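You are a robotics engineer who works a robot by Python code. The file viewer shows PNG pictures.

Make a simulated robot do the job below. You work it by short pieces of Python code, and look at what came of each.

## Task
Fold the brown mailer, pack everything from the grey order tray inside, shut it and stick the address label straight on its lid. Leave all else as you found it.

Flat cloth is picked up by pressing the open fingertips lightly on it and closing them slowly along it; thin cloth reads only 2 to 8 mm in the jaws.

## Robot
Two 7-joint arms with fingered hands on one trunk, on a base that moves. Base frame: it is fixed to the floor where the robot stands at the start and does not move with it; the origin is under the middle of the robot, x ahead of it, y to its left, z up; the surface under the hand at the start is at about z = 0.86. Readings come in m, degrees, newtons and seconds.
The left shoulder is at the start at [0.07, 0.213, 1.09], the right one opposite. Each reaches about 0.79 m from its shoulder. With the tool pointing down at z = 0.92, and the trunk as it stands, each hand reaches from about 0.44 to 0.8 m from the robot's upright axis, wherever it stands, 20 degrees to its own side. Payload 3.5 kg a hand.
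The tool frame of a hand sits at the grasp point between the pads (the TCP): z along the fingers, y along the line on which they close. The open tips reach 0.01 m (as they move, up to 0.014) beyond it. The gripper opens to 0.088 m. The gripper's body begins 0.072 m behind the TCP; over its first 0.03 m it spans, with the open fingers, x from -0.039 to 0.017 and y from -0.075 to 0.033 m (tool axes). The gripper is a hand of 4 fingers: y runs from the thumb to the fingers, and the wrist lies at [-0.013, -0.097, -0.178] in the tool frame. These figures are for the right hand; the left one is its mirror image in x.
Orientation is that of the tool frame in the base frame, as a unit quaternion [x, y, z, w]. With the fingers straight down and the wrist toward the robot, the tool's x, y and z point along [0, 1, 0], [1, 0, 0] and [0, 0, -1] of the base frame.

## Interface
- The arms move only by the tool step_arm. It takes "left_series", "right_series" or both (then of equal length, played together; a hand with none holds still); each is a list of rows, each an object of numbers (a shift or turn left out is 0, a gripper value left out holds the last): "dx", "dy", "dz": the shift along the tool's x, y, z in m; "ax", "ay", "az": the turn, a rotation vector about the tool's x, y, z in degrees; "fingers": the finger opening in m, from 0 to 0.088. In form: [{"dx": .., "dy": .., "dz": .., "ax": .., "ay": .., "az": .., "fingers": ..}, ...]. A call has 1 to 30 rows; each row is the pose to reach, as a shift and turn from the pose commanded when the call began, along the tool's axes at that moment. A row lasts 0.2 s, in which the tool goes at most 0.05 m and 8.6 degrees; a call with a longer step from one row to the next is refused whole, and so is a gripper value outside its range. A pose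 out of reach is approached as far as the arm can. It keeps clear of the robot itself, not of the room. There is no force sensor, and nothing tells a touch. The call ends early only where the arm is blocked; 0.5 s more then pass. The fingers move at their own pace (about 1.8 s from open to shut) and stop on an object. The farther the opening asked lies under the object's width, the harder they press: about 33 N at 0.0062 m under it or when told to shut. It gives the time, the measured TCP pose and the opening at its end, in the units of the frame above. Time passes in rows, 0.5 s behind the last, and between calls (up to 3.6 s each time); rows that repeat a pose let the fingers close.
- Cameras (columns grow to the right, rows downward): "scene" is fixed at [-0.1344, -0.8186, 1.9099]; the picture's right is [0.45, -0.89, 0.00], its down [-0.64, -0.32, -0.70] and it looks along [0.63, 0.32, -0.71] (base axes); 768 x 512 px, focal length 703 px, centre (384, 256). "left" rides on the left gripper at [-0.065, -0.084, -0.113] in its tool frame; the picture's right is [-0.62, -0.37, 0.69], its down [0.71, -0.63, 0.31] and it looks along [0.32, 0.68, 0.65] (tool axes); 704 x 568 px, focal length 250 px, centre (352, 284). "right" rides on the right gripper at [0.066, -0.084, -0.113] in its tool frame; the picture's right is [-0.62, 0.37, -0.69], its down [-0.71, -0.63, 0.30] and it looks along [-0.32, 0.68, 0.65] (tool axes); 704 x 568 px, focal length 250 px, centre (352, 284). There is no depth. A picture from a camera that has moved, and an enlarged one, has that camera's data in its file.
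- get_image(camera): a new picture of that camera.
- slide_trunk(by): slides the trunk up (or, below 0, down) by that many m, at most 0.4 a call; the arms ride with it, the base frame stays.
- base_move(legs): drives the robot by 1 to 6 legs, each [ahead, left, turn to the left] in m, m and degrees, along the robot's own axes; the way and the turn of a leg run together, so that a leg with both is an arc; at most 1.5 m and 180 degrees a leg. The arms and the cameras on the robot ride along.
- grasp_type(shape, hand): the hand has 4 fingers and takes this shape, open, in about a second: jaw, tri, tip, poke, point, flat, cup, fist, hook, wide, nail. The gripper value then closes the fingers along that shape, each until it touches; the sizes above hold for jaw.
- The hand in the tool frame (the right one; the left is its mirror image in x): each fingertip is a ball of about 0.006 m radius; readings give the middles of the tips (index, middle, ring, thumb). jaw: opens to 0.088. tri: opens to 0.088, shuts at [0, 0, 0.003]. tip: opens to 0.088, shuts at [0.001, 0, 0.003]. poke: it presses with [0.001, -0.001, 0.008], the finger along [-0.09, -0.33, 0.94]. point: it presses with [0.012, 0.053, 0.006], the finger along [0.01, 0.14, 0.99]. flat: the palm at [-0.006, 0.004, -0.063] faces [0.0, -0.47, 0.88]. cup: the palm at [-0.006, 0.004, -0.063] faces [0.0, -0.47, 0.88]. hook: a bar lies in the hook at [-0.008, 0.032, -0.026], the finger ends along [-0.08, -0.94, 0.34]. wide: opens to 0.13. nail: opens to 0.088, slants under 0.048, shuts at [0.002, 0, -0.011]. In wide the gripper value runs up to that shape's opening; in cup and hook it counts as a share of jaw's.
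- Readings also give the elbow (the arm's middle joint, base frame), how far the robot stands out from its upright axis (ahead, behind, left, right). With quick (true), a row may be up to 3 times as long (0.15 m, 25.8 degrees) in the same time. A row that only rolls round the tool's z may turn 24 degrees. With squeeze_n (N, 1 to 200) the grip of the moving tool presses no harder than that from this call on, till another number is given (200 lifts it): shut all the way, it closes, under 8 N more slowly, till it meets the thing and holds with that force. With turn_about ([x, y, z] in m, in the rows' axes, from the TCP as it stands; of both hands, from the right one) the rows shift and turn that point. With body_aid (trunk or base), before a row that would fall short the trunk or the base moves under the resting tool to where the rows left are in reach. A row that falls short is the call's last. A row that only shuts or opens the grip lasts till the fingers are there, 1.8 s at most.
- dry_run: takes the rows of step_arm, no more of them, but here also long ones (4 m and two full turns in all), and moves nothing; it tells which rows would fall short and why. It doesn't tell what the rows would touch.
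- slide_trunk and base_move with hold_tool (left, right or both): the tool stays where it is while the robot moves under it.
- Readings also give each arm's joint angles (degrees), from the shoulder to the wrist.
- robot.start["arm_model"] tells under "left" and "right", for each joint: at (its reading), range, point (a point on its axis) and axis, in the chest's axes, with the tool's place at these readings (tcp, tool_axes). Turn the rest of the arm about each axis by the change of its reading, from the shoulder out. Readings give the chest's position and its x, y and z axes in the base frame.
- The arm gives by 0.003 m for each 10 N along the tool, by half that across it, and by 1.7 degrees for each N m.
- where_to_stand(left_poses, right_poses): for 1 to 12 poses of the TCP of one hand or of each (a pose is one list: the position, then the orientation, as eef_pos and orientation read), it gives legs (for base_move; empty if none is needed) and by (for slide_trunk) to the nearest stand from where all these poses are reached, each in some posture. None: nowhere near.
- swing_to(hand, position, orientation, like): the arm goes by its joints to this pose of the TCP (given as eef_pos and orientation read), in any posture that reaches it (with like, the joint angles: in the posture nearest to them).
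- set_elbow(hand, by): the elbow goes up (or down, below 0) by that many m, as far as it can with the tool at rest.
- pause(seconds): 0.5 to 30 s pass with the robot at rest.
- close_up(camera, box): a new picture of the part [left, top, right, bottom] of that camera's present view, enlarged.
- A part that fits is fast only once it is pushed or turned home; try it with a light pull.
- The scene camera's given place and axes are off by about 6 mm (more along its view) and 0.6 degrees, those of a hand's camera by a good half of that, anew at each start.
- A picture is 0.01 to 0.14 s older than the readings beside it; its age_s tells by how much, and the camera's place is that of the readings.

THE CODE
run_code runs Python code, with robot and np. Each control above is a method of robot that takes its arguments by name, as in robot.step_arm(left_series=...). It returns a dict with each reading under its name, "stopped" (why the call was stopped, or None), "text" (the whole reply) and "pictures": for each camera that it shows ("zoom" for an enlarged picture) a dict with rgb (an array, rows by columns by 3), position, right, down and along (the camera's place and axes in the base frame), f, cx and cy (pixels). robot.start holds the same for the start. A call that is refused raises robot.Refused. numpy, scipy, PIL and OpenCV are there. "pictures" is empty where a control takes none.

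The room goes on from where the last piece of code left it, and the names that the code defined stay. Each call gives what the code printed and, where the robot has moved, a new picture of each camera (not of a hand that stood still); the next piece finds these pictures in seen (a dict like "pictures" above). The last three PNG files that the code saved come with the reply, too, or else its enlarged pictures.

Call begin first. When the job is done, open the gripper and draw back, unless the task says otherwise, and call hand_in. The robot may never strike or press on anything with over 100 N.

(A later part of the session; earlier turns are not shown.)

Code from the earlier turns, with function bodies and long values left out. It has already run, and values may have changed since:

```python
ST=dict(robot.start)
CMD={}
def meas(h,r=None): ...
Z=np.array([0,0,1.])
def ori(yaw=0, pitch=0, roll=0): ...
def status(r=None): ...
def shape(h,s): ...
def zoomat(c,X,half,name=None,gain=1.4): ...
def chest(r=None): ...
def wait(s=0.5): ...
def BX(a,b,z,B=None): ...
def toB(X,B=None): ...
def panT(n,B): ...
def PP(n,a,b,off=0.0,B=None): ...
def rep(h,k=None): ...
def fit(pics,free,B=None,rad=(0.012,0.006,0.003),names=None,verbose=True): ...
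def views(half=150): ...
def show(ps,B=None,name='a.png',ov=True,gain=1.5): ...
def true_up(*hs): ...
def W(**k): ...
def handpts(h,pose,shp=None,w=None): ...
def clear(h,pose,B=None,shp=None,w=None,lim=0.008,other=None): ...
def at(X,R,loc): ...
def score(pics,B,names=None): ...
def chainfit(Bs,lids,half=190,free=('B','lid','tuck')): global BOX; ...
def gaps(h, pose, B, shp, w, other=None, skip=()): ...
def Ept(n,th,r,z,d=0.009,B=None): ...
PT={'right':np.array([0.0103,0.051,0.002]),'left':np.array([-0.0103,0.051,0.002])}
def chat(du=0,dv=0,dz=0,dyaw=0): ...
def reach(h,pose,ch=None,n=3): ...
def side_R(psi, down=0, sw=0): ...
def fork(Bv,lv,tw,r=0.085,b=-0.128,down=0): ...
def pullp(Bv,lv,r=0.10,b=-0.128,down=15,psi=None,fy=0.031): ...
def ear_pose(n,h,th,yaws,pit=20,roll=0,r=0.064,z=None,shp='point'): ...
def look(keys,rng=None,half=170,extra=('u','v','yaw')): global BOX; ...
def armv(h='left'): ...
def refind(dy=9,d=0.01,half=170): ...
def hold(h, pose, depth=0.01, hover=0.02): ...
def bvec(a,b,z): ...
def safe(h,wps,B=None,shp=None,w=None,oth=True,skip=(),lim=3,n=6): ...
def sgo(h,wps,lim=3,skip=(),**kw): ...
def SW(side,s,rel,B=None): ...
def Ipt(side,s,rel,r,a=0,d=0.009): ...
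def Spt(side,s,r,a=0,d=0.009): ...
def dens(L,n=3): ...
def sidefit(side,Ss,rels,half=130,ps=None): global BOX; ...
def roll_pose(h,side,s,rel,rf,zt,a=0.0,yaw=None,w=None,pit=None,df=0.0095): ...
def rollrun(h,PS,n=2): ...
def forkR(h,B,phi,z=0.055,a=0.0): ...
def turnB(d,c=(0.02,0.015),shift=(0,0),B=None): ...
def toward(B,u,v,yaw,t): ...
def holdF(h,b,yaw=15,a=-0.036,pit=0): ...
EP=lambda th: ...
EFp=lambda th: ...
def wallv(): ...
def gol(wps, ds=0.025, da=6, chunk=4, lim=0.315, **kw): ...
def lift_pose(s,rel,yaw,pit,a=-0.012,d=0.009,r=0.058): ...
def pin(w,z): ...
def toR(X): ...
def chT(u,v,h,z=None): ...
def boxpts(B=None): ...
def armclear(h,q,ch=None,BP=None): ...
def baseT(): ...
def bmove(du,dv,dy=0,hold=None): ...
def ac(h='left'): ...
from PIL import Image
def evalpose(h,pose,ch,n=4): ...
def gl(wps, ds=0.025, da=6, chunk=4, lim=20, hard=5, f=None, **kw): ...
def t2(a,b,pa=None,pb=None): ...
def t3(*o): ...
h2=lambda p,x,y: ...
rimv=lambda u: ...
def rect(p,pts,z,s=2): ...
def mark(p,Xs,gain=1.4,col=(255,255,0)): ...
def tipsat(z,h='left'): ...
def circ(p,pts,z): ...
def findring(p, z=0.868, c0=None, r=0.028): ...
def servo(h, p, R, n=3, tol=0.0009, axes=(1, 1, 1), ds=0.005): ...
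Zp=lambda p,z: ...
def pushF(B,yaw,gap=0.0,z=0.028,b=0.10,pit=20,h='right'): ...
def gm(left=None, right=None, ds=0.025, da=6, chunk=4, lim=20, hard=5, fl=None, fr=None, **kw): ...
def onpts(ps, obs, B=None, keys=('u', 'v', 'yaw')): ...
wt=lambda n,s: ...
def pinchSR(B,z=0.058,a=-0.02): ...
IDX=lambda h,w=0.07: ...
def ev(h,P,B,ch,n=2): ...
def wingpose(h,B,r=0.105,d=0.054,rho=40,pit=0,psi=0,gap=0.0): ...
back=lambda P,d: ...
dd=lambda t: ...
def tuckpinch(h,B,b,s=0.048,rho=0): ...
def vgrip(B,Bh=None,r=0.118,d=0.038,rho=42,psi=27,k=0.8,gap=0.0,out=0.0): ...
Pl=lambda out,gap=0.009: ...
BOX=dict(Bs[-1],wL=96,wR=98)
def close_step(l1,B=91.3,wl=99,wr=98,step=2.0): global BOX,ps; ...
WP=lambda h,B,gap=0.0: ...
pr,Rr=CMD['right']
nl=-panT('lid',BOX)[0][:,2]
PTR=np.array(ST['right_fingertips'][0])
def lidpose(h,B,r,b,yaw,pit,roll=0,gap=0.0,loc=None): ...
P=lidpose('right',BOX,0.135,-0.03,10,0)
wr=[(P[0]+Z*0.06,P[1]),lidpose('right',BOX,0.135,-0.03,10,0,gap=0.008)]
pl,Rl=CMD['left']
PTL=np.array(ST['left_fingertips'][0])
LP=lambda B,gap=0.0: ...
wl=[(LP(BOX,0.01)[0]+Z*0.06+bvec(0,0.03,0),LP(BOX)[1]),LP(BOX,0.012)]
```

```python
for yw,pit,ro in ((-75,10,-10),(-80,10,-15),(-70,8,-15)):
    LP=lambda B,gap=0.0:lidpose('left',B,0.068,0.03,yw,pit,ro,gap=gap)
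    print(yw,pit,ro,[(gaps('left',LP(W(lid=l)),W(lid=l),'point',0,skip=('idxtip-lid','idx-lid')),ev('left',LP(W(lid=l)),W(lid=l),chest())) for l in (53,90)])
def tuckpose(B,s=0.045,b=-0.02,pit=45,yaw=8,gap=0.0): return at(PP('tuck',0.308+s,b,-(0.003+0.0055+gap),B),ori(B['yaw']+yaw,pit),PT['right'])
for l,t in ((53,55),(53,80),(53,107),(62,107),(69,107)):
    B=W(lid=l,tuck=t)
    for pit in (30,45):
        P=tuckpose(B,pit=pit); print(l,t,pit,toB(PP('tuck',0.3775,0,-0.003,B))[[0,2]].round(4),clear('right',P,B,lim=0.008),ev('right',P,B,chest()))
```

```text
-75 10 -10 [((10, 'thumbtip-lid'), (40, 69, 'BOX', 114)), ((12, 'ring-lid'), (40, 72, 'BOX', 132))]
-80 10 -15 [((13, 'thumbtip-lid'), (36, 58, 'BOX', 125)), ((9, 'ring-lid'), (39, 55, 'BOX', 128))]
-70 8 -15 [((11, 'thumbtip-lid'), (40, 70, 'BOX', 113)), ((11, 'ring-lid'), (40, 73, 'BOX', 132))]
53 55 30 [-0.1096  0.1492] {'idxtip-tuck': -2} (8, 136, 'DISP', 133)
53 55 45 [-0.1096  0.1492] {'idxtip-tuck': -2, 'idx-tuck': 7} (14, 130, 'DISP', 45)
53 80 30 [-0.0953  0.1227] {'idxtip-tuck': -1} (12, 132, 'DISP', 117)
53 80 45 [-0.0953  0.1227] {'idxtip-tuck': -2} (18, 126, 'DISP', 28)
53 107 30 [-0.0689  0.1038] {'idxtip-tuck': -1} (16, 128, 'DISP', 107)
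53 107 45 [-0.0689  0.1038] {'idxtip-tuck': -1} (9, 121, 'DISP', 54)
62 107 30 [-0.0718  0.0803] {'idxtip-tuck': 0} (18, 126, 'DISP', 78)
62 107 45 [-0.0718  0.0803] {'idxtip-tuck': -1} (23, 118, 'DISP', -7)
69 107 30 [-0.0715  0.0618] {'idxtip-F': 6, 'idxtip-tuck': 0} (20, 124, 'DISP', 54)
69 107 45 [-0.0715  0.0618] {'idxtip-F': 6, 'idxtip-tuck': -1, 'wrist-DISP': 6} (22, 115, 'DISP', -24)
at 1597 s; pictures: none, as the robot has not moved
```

```python
LP=lambda B,gap=0.0:lidpose('left',B,0.068,0.03,-73,10,-11,gap=gap)
TP=lambda B,gap=0.0,s=0.045:tuckpose(B,s=s,b=0.0,pit=27,yaw=-8,gap=gap)
for l,t in ((53,55),(53,80),(53,107),(69,107)):
    B=W(lid=l,tuck=t); print(l,t,clear('right',TP(B),B,lim=0.008,other=handpts('left',LP(B))),ev('right',TP(B),B,chest()))
print(safe('left',LP(BOX,0.008))); print(gm(left=LP(BOX,0.008),ds=0.008)); true_up('left')
print(gm(left=LP(BOX,-0.0005),ds=0.003)); wait(); rep('left')
pr,Rr=CMD['right']; print(gm(right=(pr+nl*0.012,Rr),ds=0.004)); wait()
ps=look(['B','lid','tuck'],rng={'lid':(42,62)},half=140)
wr=[(pr+Z*0.03,Rr),TP(BOX,0.03),TP(BOX,0.008)]; print(safe('right',wr,n=10)); print(gm(right=wr,ds=0.012)); true_up('right'); status()
show(views(140))
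```

```text
53 55 {'idxtip-tuck': -2} (4, 140, 'DISP', 149)
53 80 {'idxtip-tuck': -1} (7, 137, 'DISP', 134)
53 107 {'idxtip-tuck': 0} (12, 132, 'DISP', 128)
69 107 {'idxtip-tuck': 0} (15, 129, 'DISP', 88)
(7, 'idxtip-lid')
{}
{}
l cmd [0.6607 0.0384 0.9734] err [-0.7  0.7  1.2] idx [0.7082 0.0173 0.986 ] mid [0.6496 0.0585 1.0182] thumb [0.6789 0.0255 1.0041] w 0.0808
{}
{'u': 0.72, 'v': -0.0227, 'yaw': 59.4, 'B': 90.5, 'lid': 49.8, 'tuck': 55.2} n 1186 med mm 0.65
(6, 'idxtip-lid')
Traceback (most recent call last):
  File "code243", line 9, in <module>
    wr=[(pr+Z*0.03,Rr),TP(BOX,0.03),TP(BOX,0.008)]; print(safe('right',wr,n=10)); print(gm(right=wr,ds=0.012)); true_up('right'); status()
                                                                                        ~~^^^^^^^^^^^^^^^^^^^
  File "code215", line 14, in gm
    if 'short' in t: raise RuntimeError(t)
                     ^^^^^^^^^^^^^^^^^^^^^
RuntimeError: right hand would fall short: row 9 (row 9: joint 4 at its end (1 is at the shoulder); short by 0.004 m and 1.0 degrees; another posture of the arm reaches the last pose; with body_aid the robot looks for a place from which the rows are in reach)
at 1602 s; pictures: scene, right, left, a.png
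```

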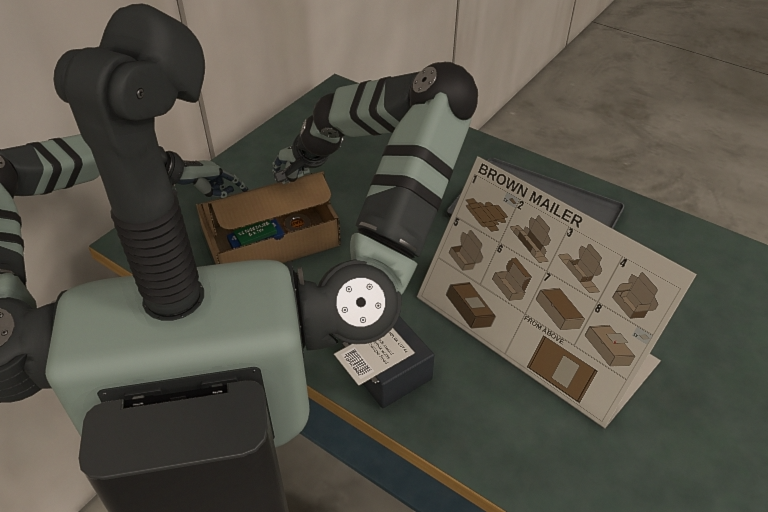

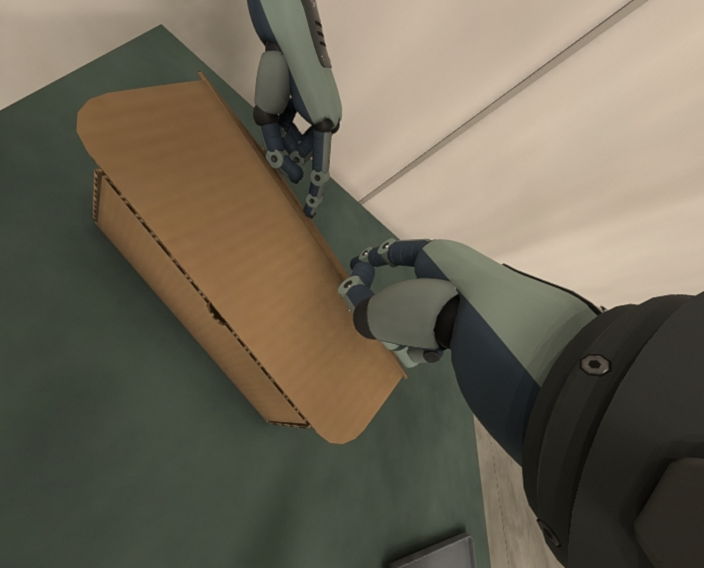

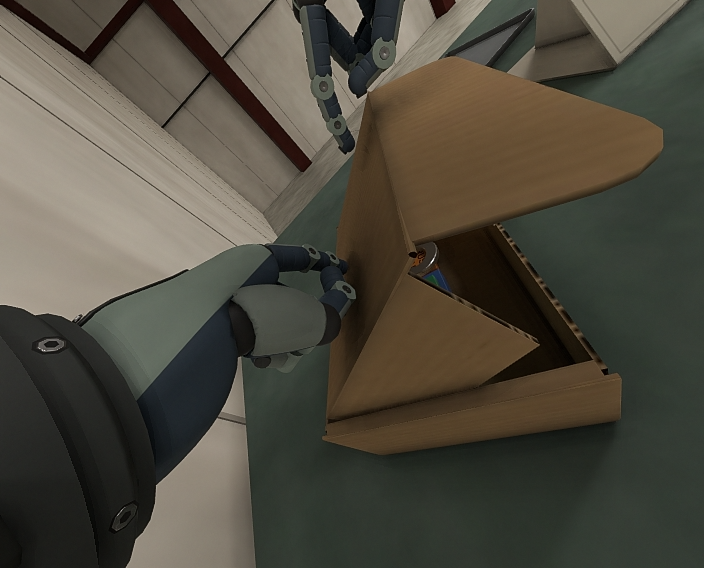

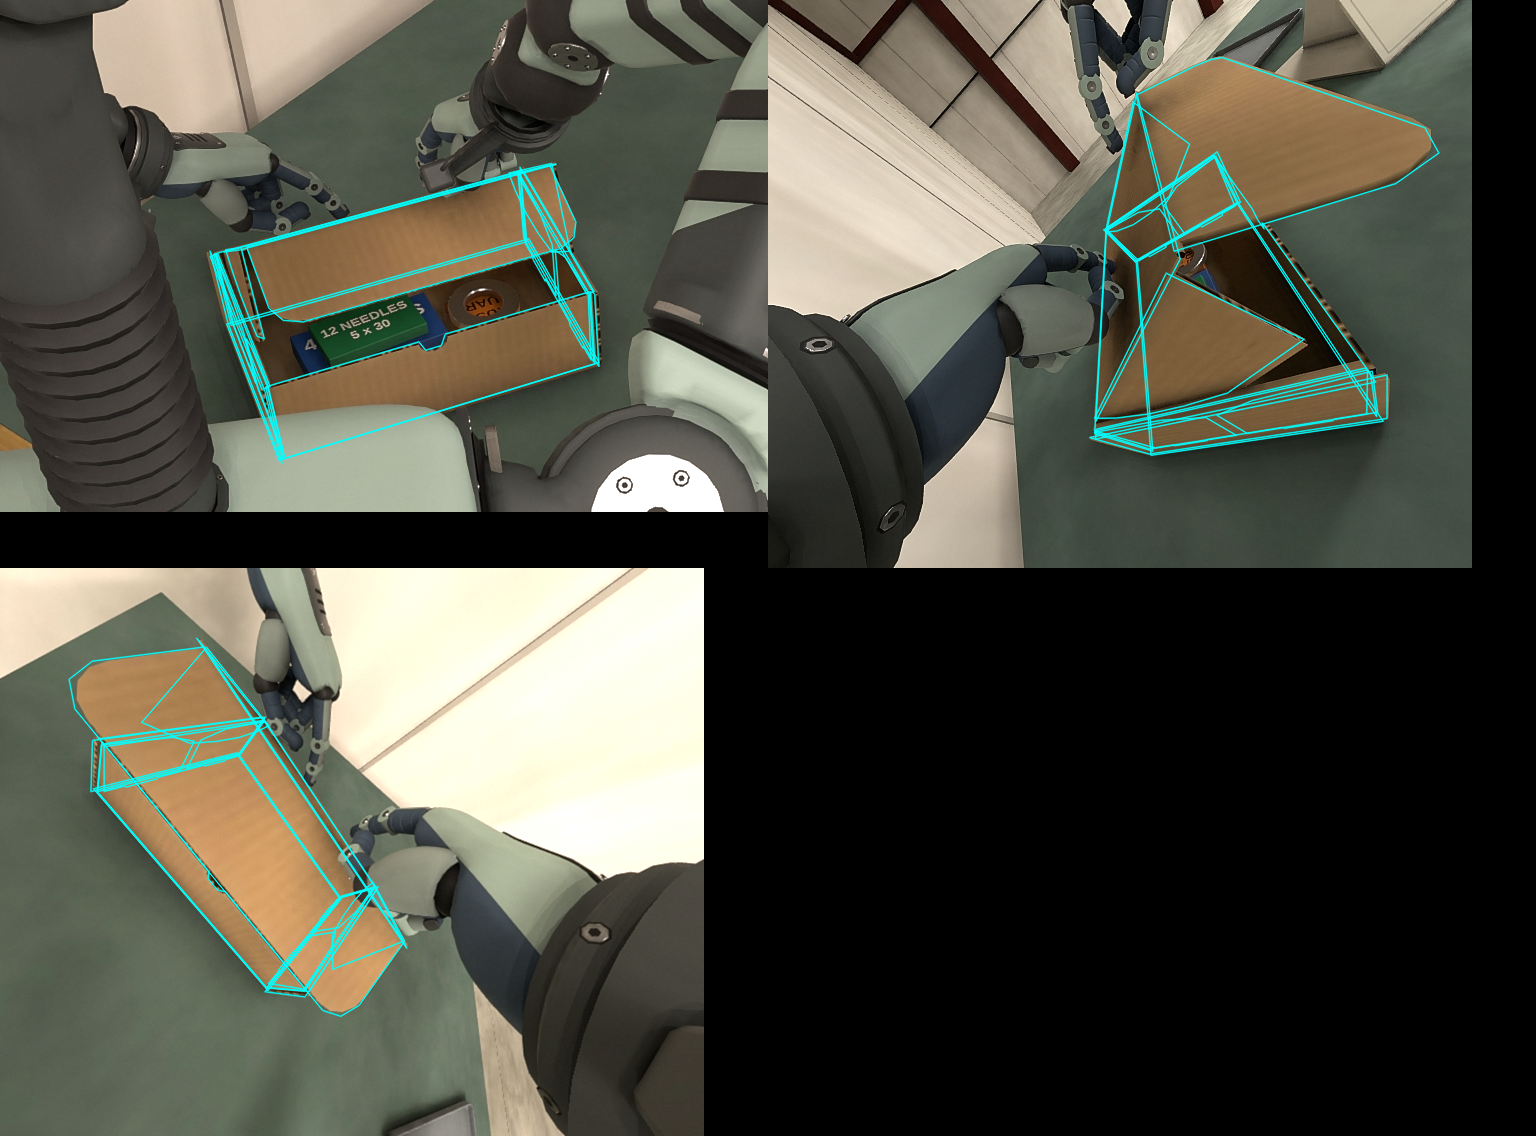

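```python
def TP(B,gap=0.0,s=0.045):
    A=B['B']+B['lid']+B['tuck']-180
    return tuckpose(B,s=s,b=-0.005,pit=np.interp(A,[15,70,90],[4,20,27]),yaw=5,gap=gap)
for l,t in ((50,55),(50,80),(50,107),(60,107),(69,107)):
    B=W(lid=l,tuck=t); print(l,t,clear('right',TP(B),B,lim=0.008,other=handpts('left',LP(B))),ev('right',TP(B),B,chest()))
wr=[(pr+Z*0.025,Rr),TP(BOX,0.025),TP(BOX,0.008)]; print(safe('right',wr,n=10)); print(gm(right=wr,ds=0.012)); true_up('right'); status()
show(views(140))
```

```text
50 55 {'idxtip-tuck': -1} (12, 132, 'BOX', 184)
50 80 {'idxtip-tuck': -1} (11, 133, 'CARD', 118)
50 107 {'idxtip-tuck': 0} (13, 131, 'DISP', 160)
60 107 {'idxtip-tuck': 0} (14, 130, 'DISP', 120)
69 107 {'idxtip-F': 3, 'idxtip-tuck': 0} (18, 126, 'DISP', 79)
(5, 'idxtip-lid')
{}
L T [0.6602 0.0392 0.9748] err [-0.6  0.7  1.3] deg 0.2 w 0.0808 q [101.0, 17.9, 53.9, 72.4, 9.6, -22.5, -68.8] elb [0.29 0.08 1.26]
R T [ 0.6663 -0.1539  1.0361] err [-0.5 -0.5  0.9] deg 0.2 w 0.0809 q [139.8, 38.8, 36.3, 133.1, 34.2, 21.4, -27.9] elb [ 0.68 -0.47  1.39]
at 1608 s; pictures: scene, right, left, a.png
```

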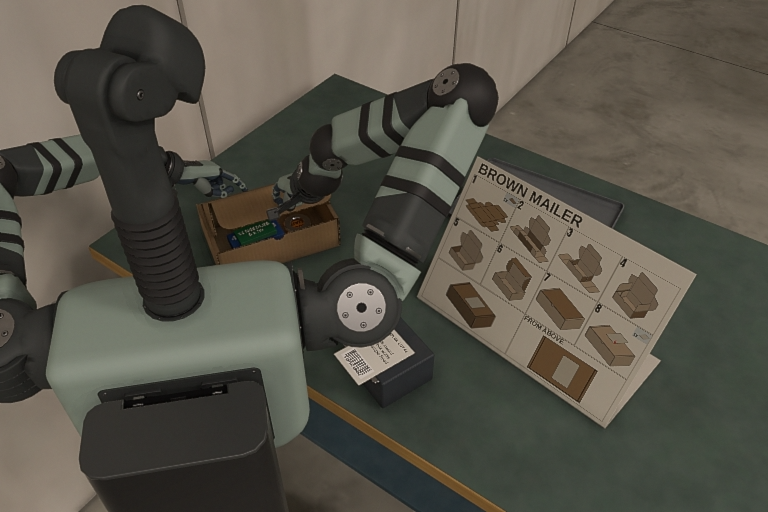

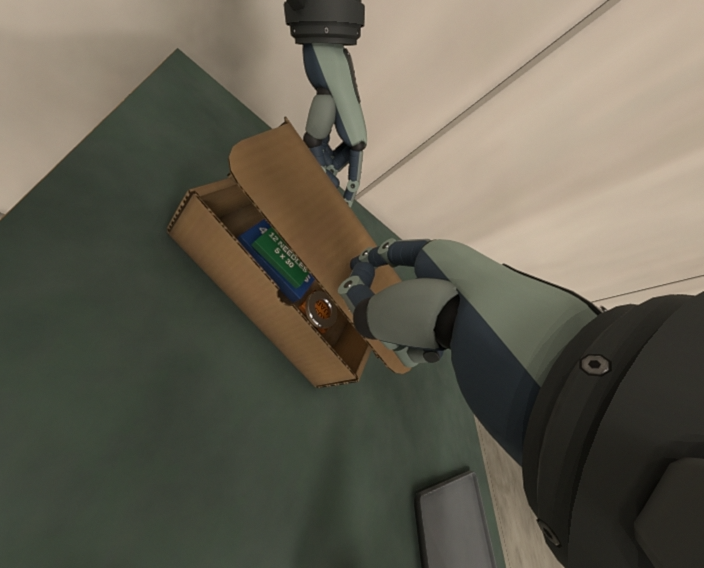

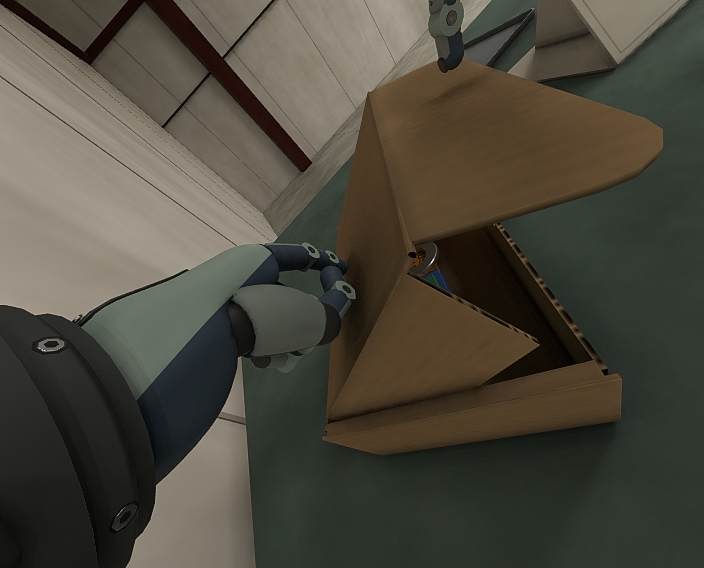

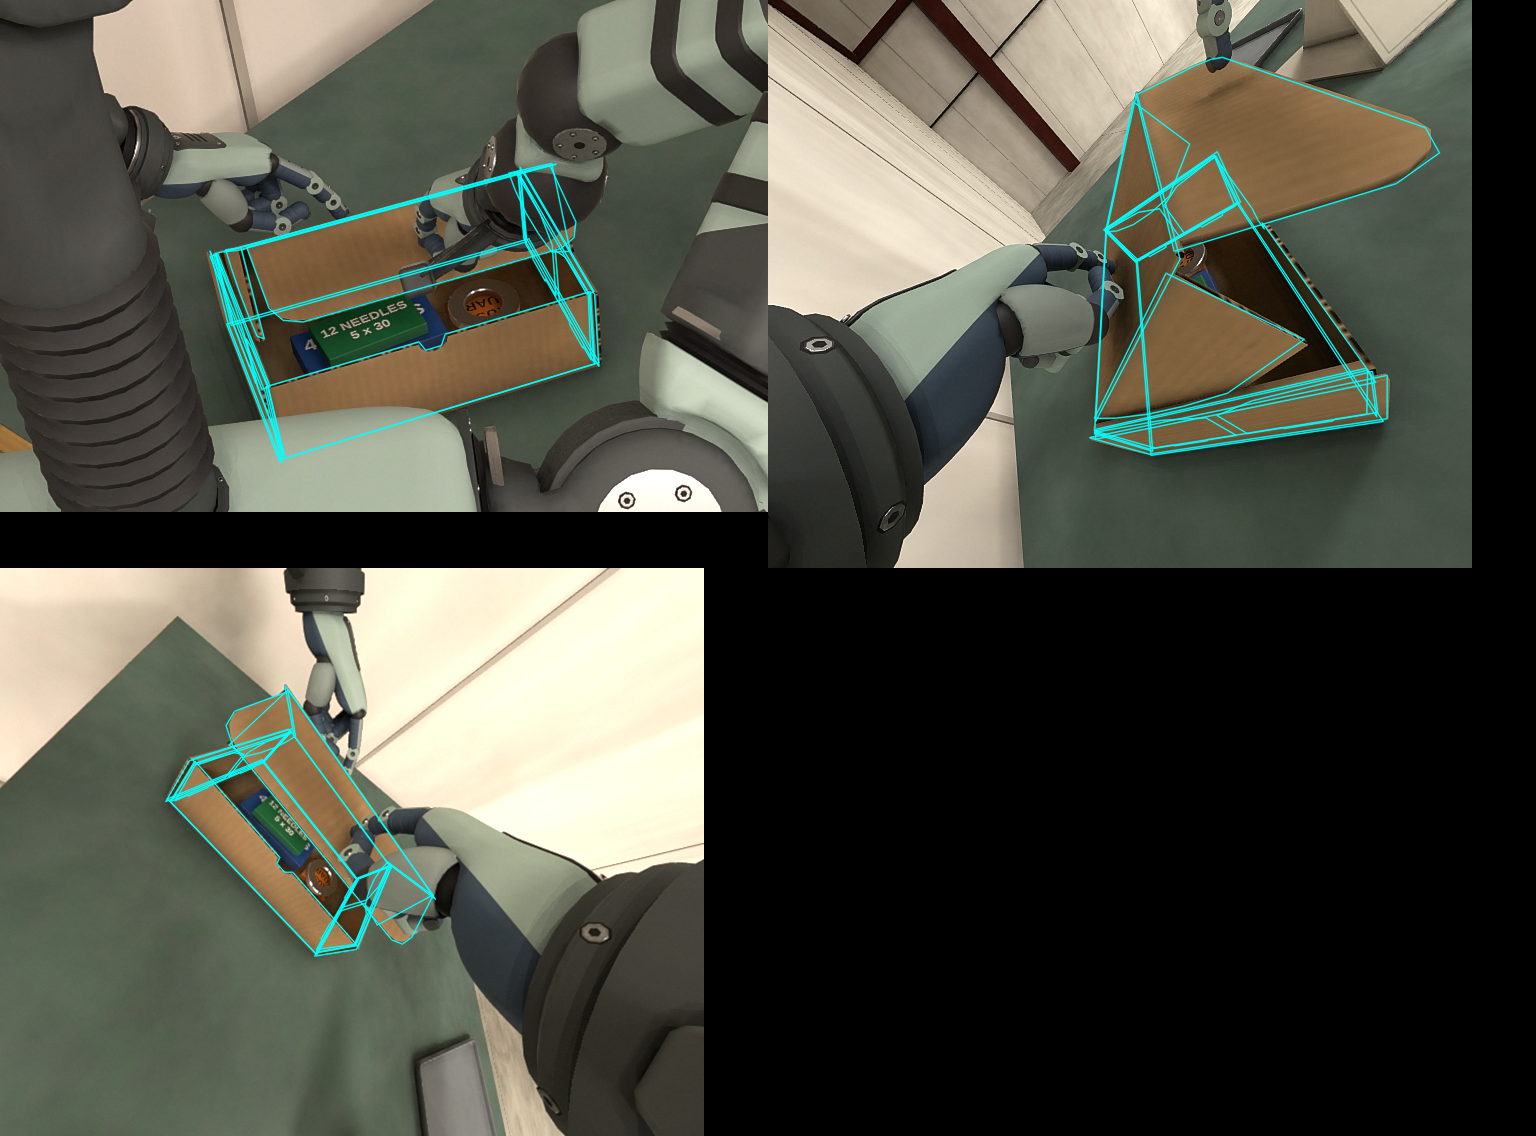

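```python
print(gm(right=[TP(W(tuck=t)) for t in range(55,91,5)],ds=0.004,chunk=15)); wait(); rep('right'); rep('left')
BOX['tuck']=88; ps=views(140)
best=max((score(ps,W(lid=l,tuck=t),['lid','tuck','wL']),l,t) for l in np.arange(46,68,2) for t in np.arange(60,96,3)); print(best); BOX.update(lid=best[1],tuck=best[2])
BOX=fit(ps,['u','v','yaw','B','lid','tuck','F'],rad=(0.006,0.004,0.003)); show(ps)
```

```text
{}
r cmd [ 0.674  -0.1409  0.9934] err [ 0.6 -1.6 -1. ] idx [ 0.686  -0.091   1.0061] mid [ 0.6745 -0.1617  1.0386] thumb [ 0.6683 -0.119   1.0208] w 0.0807
l cmd [0.6607 0.0384 0.9734] err [-2.3 -0.5  1.4] idx [0.7071 0.0157 0.9866] mid [0.648  0.0573 1.0184] thumb [0.6774 0.0242 1.0043] w 0.0
(309.0, np.int64(52), np.int64(84))
{'u': 0.7187, 'v': -0.0232, 'yaw': 59.3, 'B': 89.4, 'lid': 53.2, 'tuck': 83.6, 'F': 90.0} n 1147 med mm 0.76
at 1613 s; pictures: scene, right, left, a.png
```

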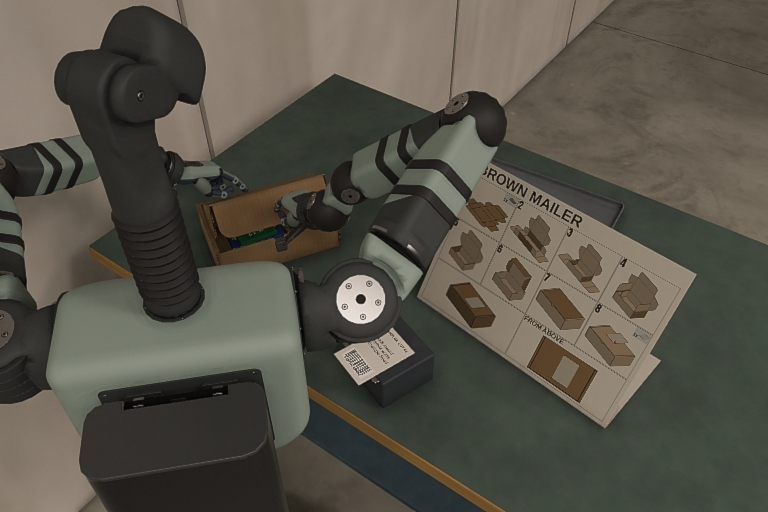

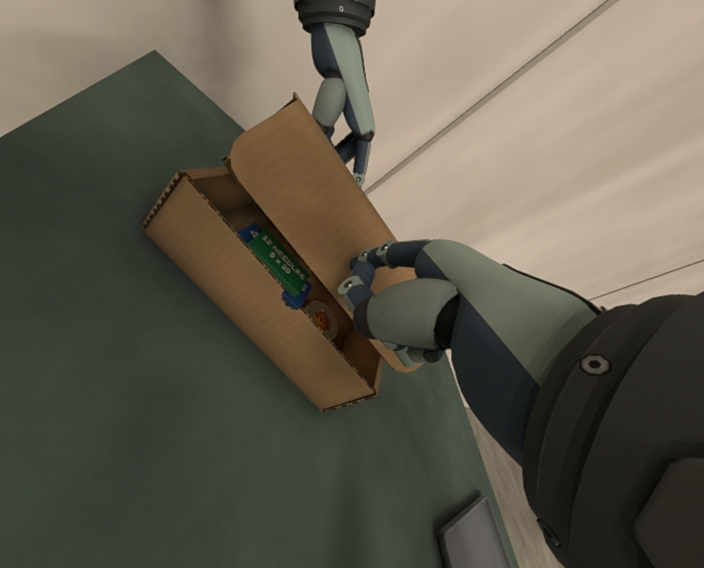

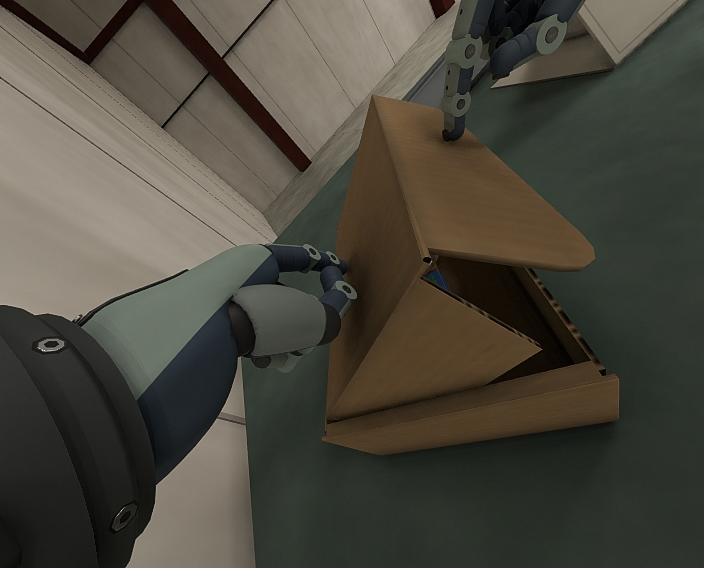

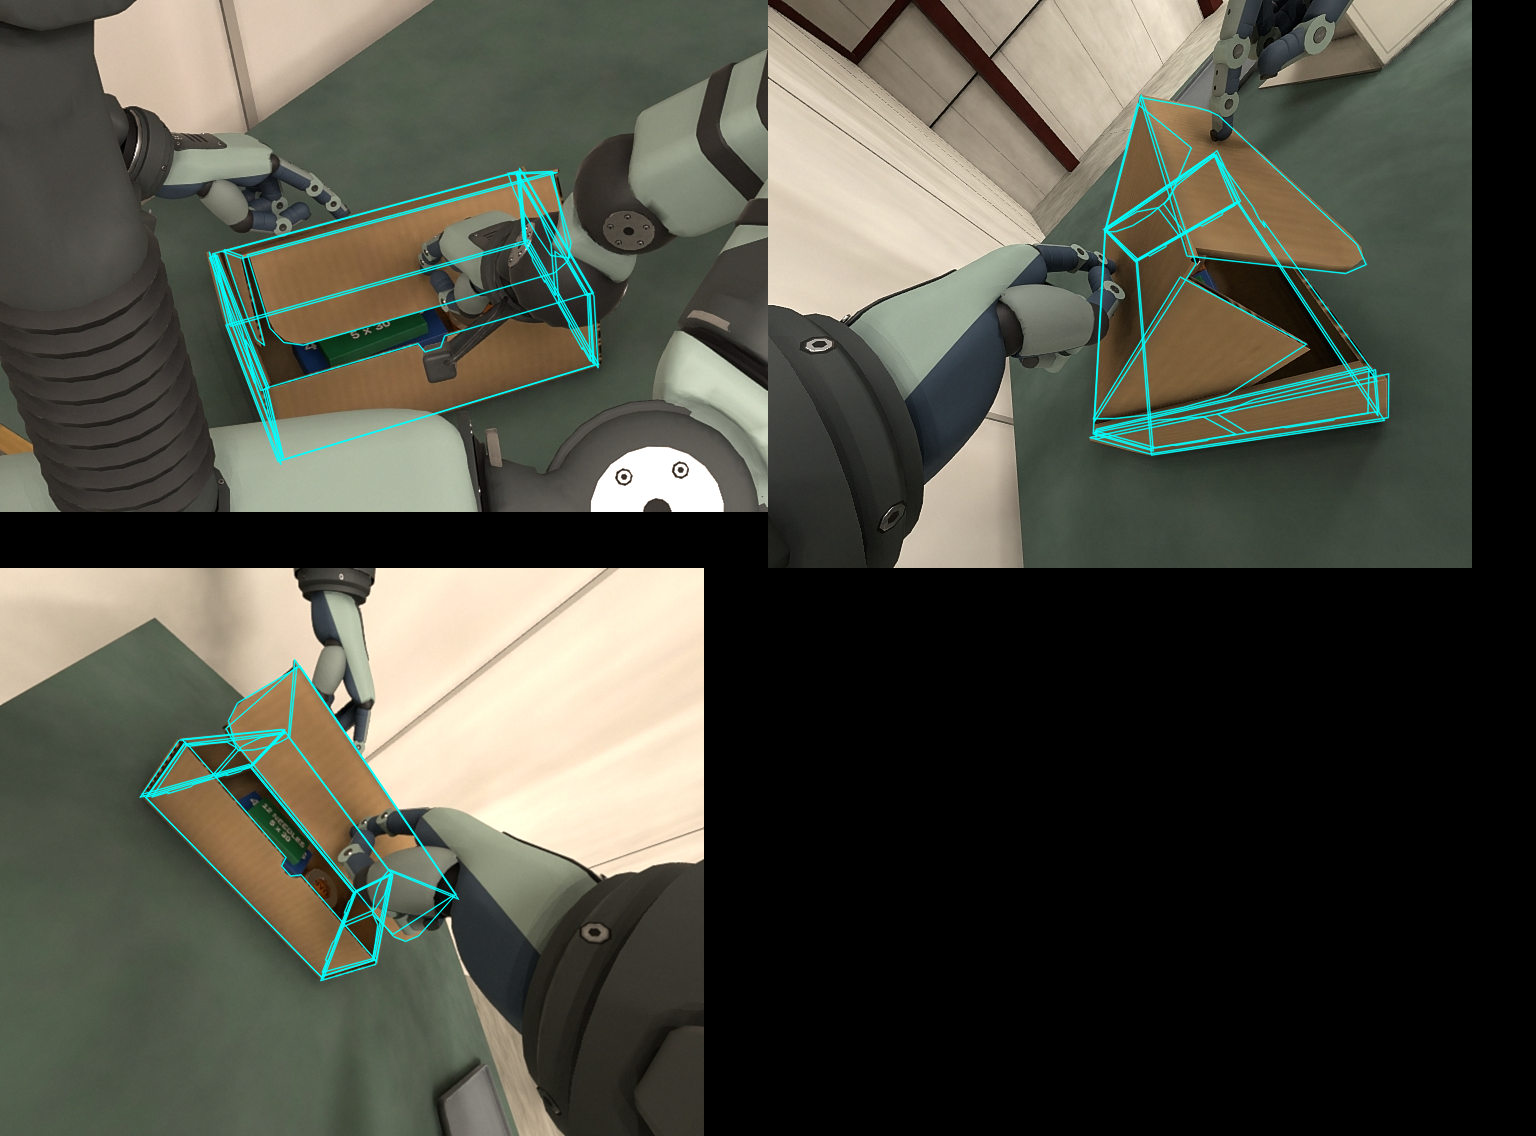

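```python
def both(Bs,ds=0.004,gl_=-0.002,gr=0.0,s=0.045):
    r=gm(left=[LP(B,gl_) for B in Bs],right=[TP(B,gr,s) for B in Bs],ds=ds,chunk=15); wait(); rep('right'); rep('left'); return r
def fit2(lids,tucks,keys=('u','v','yaw','B','lid','tuck','F')):
    global BOX,ps
    ps=views(140); best=max((score(ps,W(lid=l,tuck=t),['lid','tuck','wL']),l,t) for l in lids for t in tucks); BOX.update(lid=best[1],tuck=best[2])
    BOX=fit(ps,list(keys),rad=(0.006,0.004,0.003)); show(ps)
    print('tuck tip a,z',toB(PP('tuck',0.3775,0,-0.003))[[0,2]].round(4),'F top',toB(PP('F',-0.1535,0.05,0))[[0,2]].round(4))
print(both([W(lid=53.5,tuck=t) for t in (88,93,98,103,109)]))
fit2(np.arange(48,62,2),np.arange(90,118,3))
```

```text
r cmd [ 0.6787 -0.1307  0.9719] err [-0.1 -0.1 -0.2] idx [ 0.6894 -0.0815  0.99  ] mid [ 0.6762 -0.1545  1.0156] thumb [ 0.6711 -0.1102  1.002 ] w 0.0807
l cmd [0.6597 0.0376 0.9718] err [-0.7  0.6  1.5] idx [0.7073 0.0169 0.9846] mid [0.6487 0.0579 1.0169] thumb [0.6778 0.0245 1.0028] w 0.0
{}
{'u': 0.7197, 'v': -0.0213, 'yaw': 59.4, 'B': 90.0, 'lid': 54.0, 'tuck': 103.5, 'F': 90.9} n 1146 med mm 0.69
tuck tip a,z [-0.0746  0.1009] F top [-0.0761  0.0737]
at 1616 s; pictures: scene, right, a.png
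```

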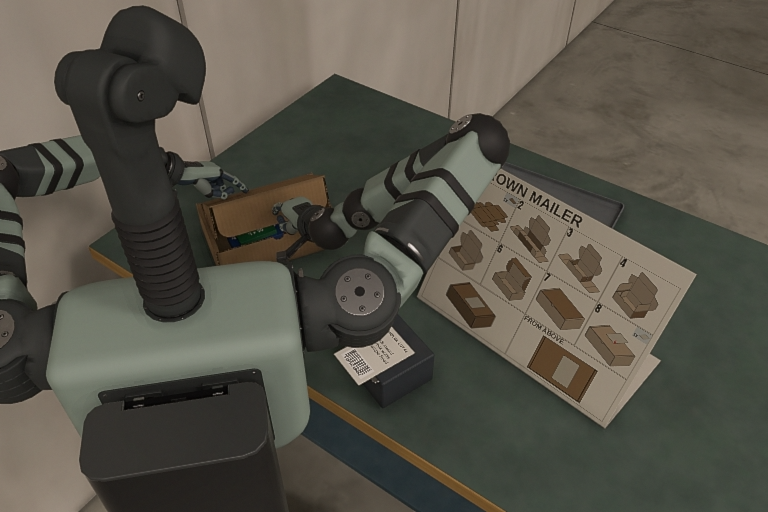

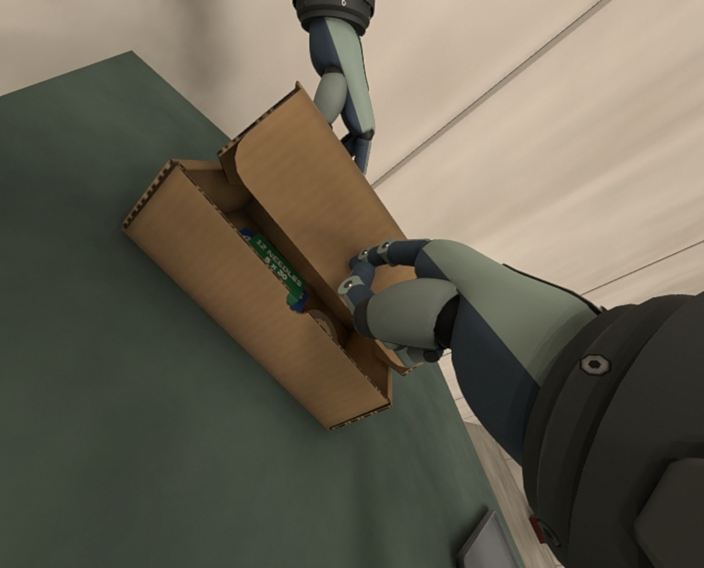

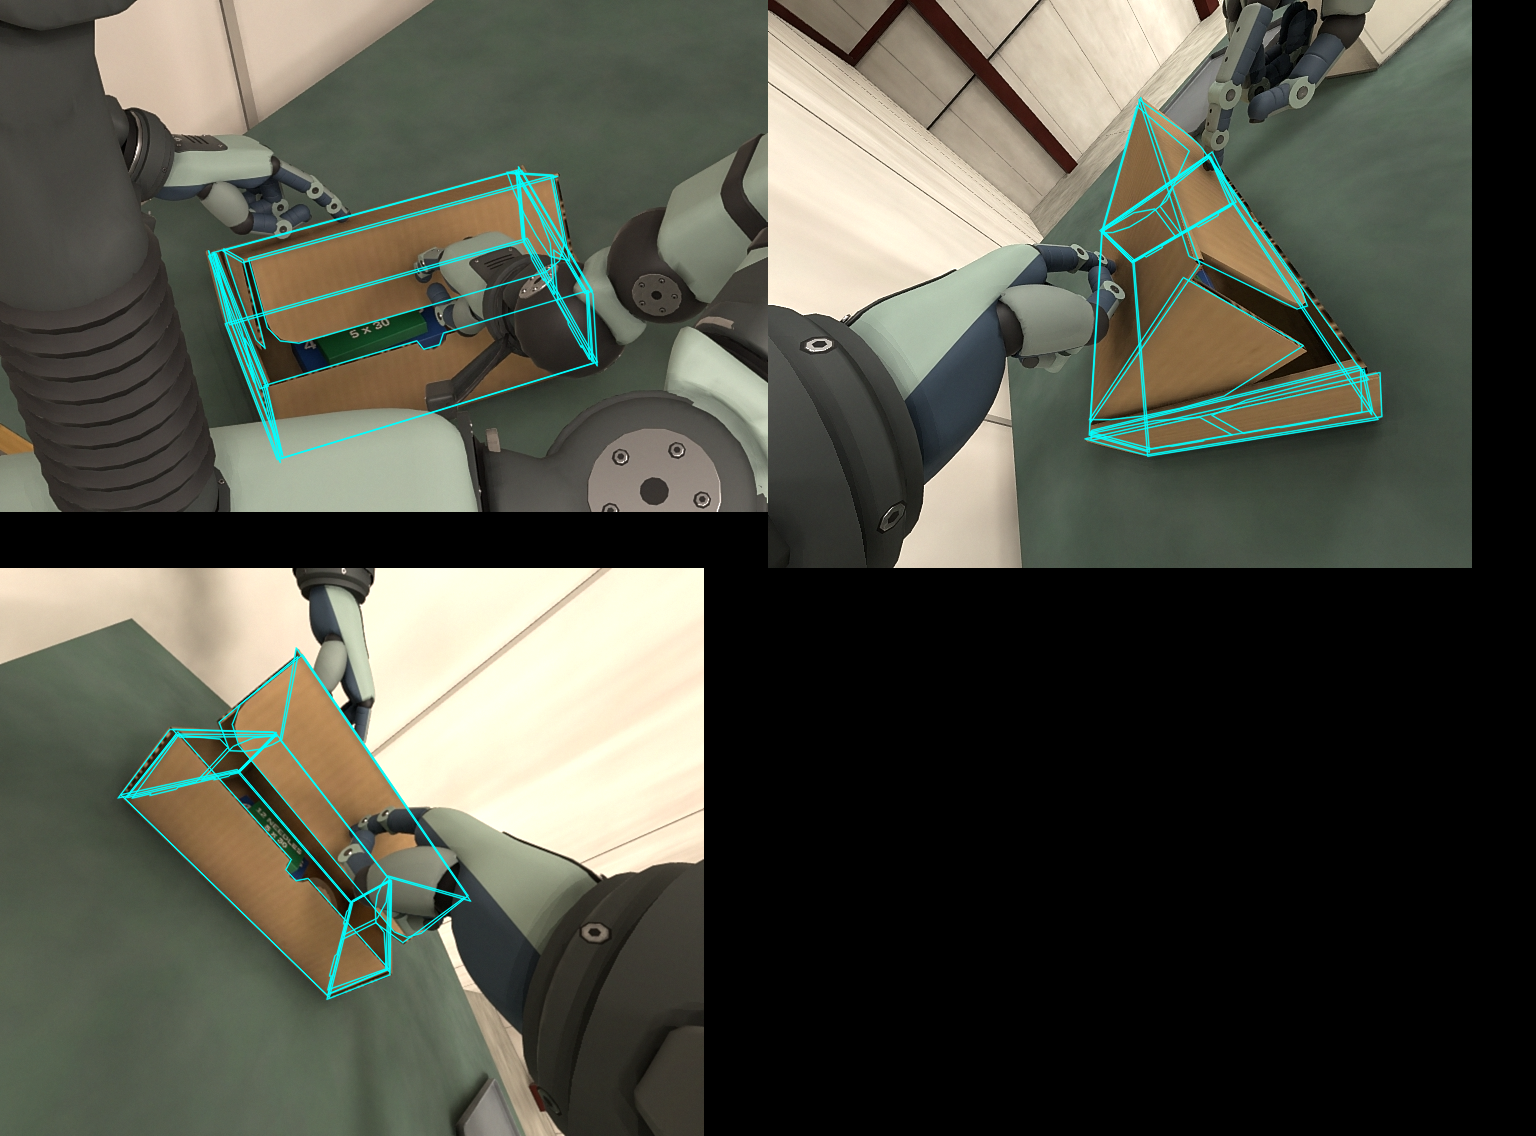

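```python
print(both([W(lid=54,tuck=113),W(lid=57,tuck=114),W(lid=60,tuck=114)]))
fit2(np.arange(54,66,1.5),np.arange(98,120,2.5))
Image.fromarray(mark(zoomat('left',BX(-0.075,0.09,0.08),70),[],gain=1.8)).save('b.png')
```

```text
r cmd [ 0.6793 -0.1297  0.949 ] err [ 1.2 -0.7 -0.7] idx [ 0.6898 -0.0824  0.9706] mid [ 0.6771 -0.157   0.9905] thumb [ 0.6721 -0.1119  0.9797] w 0.0
l cmd [0.6576 0.0343 0.9652] err [ 1.1  1.3 -0.1] idx [0.7067 0.0135 0.9769] mid [0.6484 0.0553 1.0086] thumb [0.6775 0.0219 0.9947] w 0.0
{}
{'u': 0.7194, 'v': -0.0209, 'yaw': 59.4, 'B': 90.4, 'lid': 59.1, 'tuck': 111.7, 'F': 90.0} n 1101 med mm 0.73
tuck tip a,z [-0.0675  0.0835] F top [-0.0771  0.0737]
at 1618 s; pictures: scene, right, left, a.png, b.png
```

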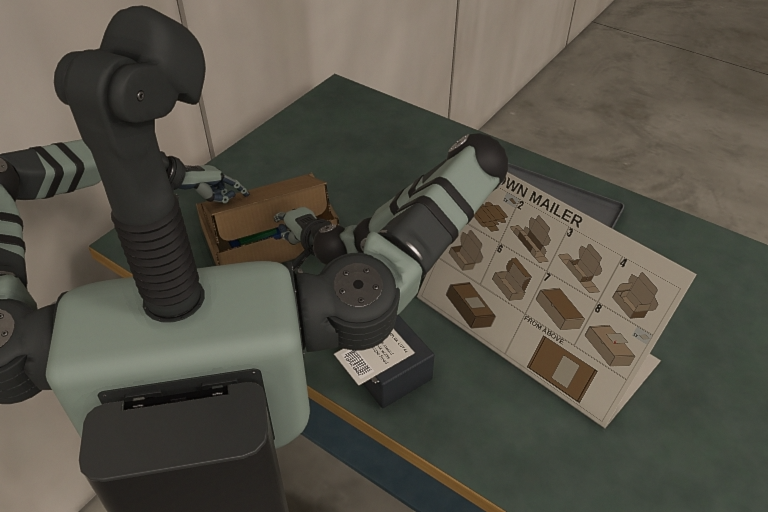

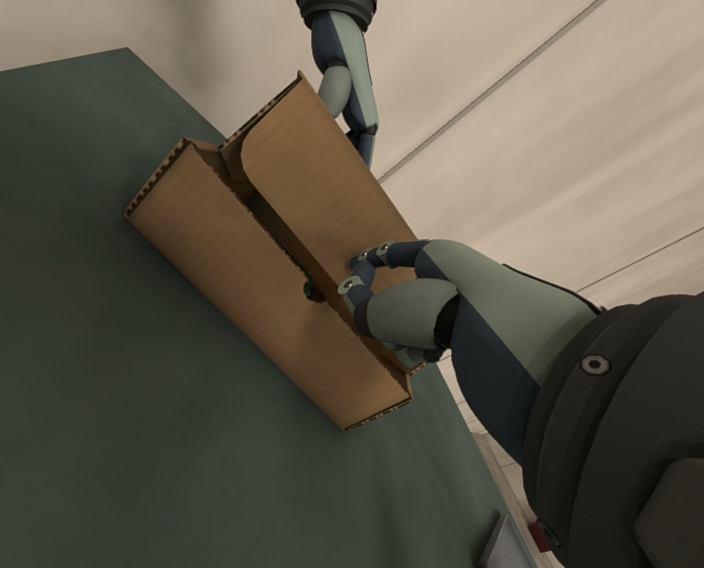

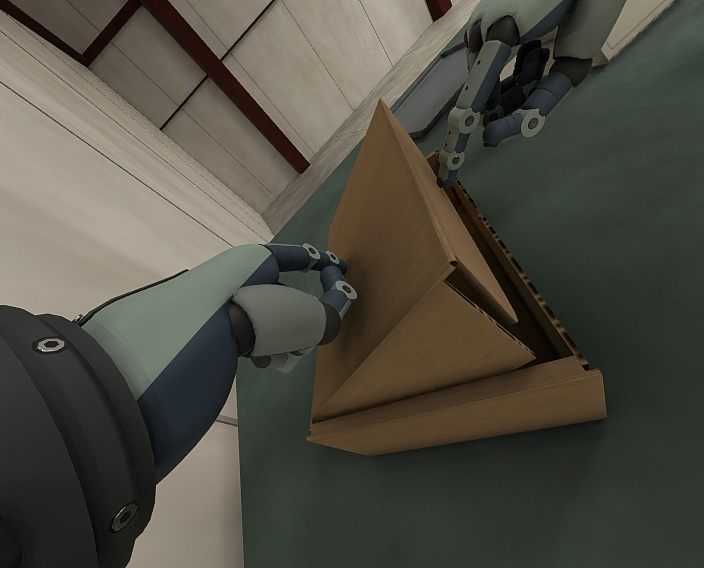

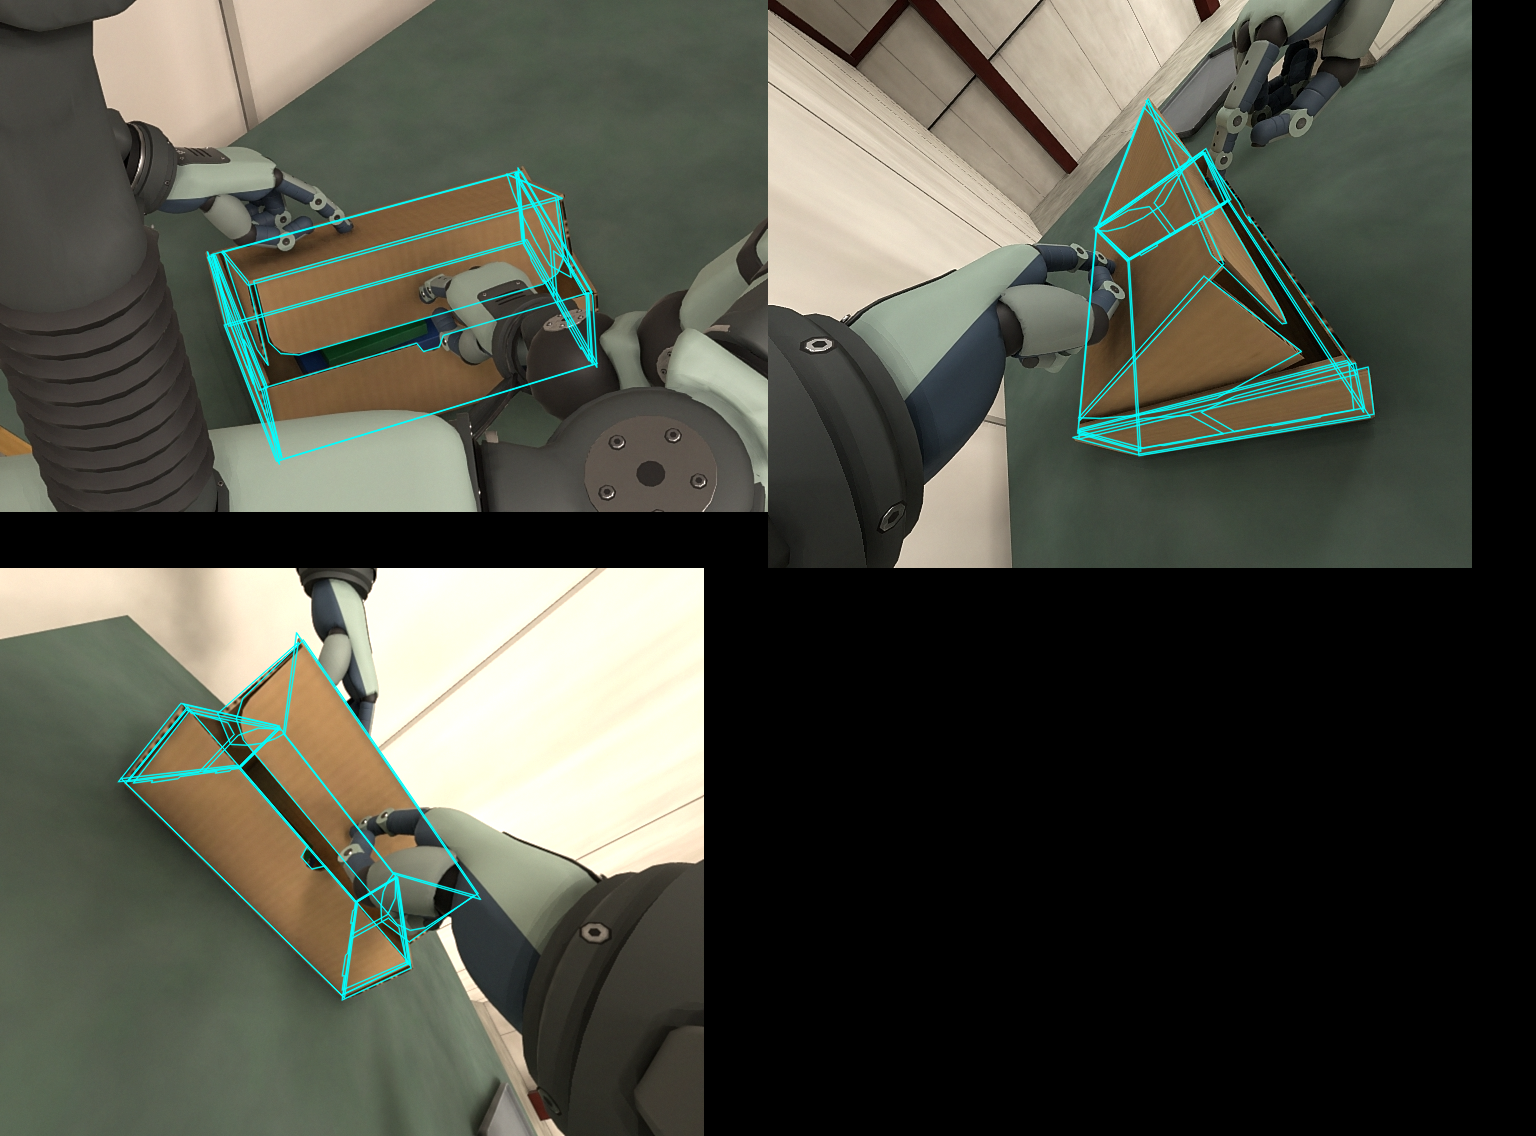

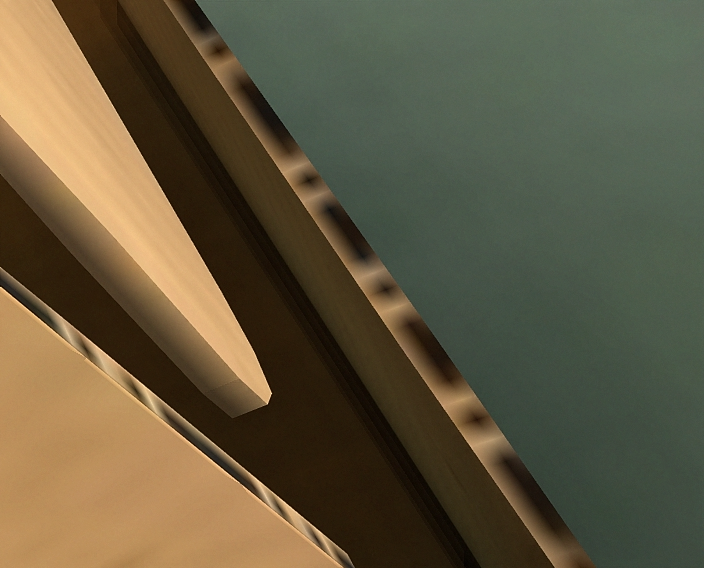

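```python
import inspect, time
print(both([W(lid=63,tuck=112),W(lid=66,tuck=111),W(lid=68,tuck=110)],s=0.043))
fit2([62,64,66,68,70],[102,105,108,111,114]); print({k:round(float(v),3) for k,v in BOX.items() if k in ('u','v','yaw','B','lid','tuck','F')})
```

```text
r cmd [ 0.6758 -0.1347  0.9284] err [ 1.5 -0.3  0.2] idx [ 0.6874 -0.0889  0.9514] mid [ 0.6732 -0.1625  0.9701] thumb [ 0.6684 -0.1172  0.9603] w 0.0806
l cmd [0.6545 0.0299 0.9565] err [1.  0.6 1.4] idx [0.7035 0.0095 0.9697] mid [0.6451 0.0501 1.0014] thumb [0.6743 0.0169 0.9875] w 0.0
{'rDISP': 74}
{'u': 0.7186, 'v': -0.0228, 'yaw': 59.6, 'B': 88.0, 'lid': 69.0, 'tuck': 106.5, 'F': 91.2} n 1029 med mm 0.62
tuck tip a,z [-0.0706  0.0651] F top [-0.0756  0.0737]
{'u': 0.719, 'v': -0.023, 'yaw': 59.588, 'F': 91.205, 'B': 87.972, 'lid': 69.044, 'tuck': 106.485}
at 1621 s; pictures: scene, right, left, a.png
```

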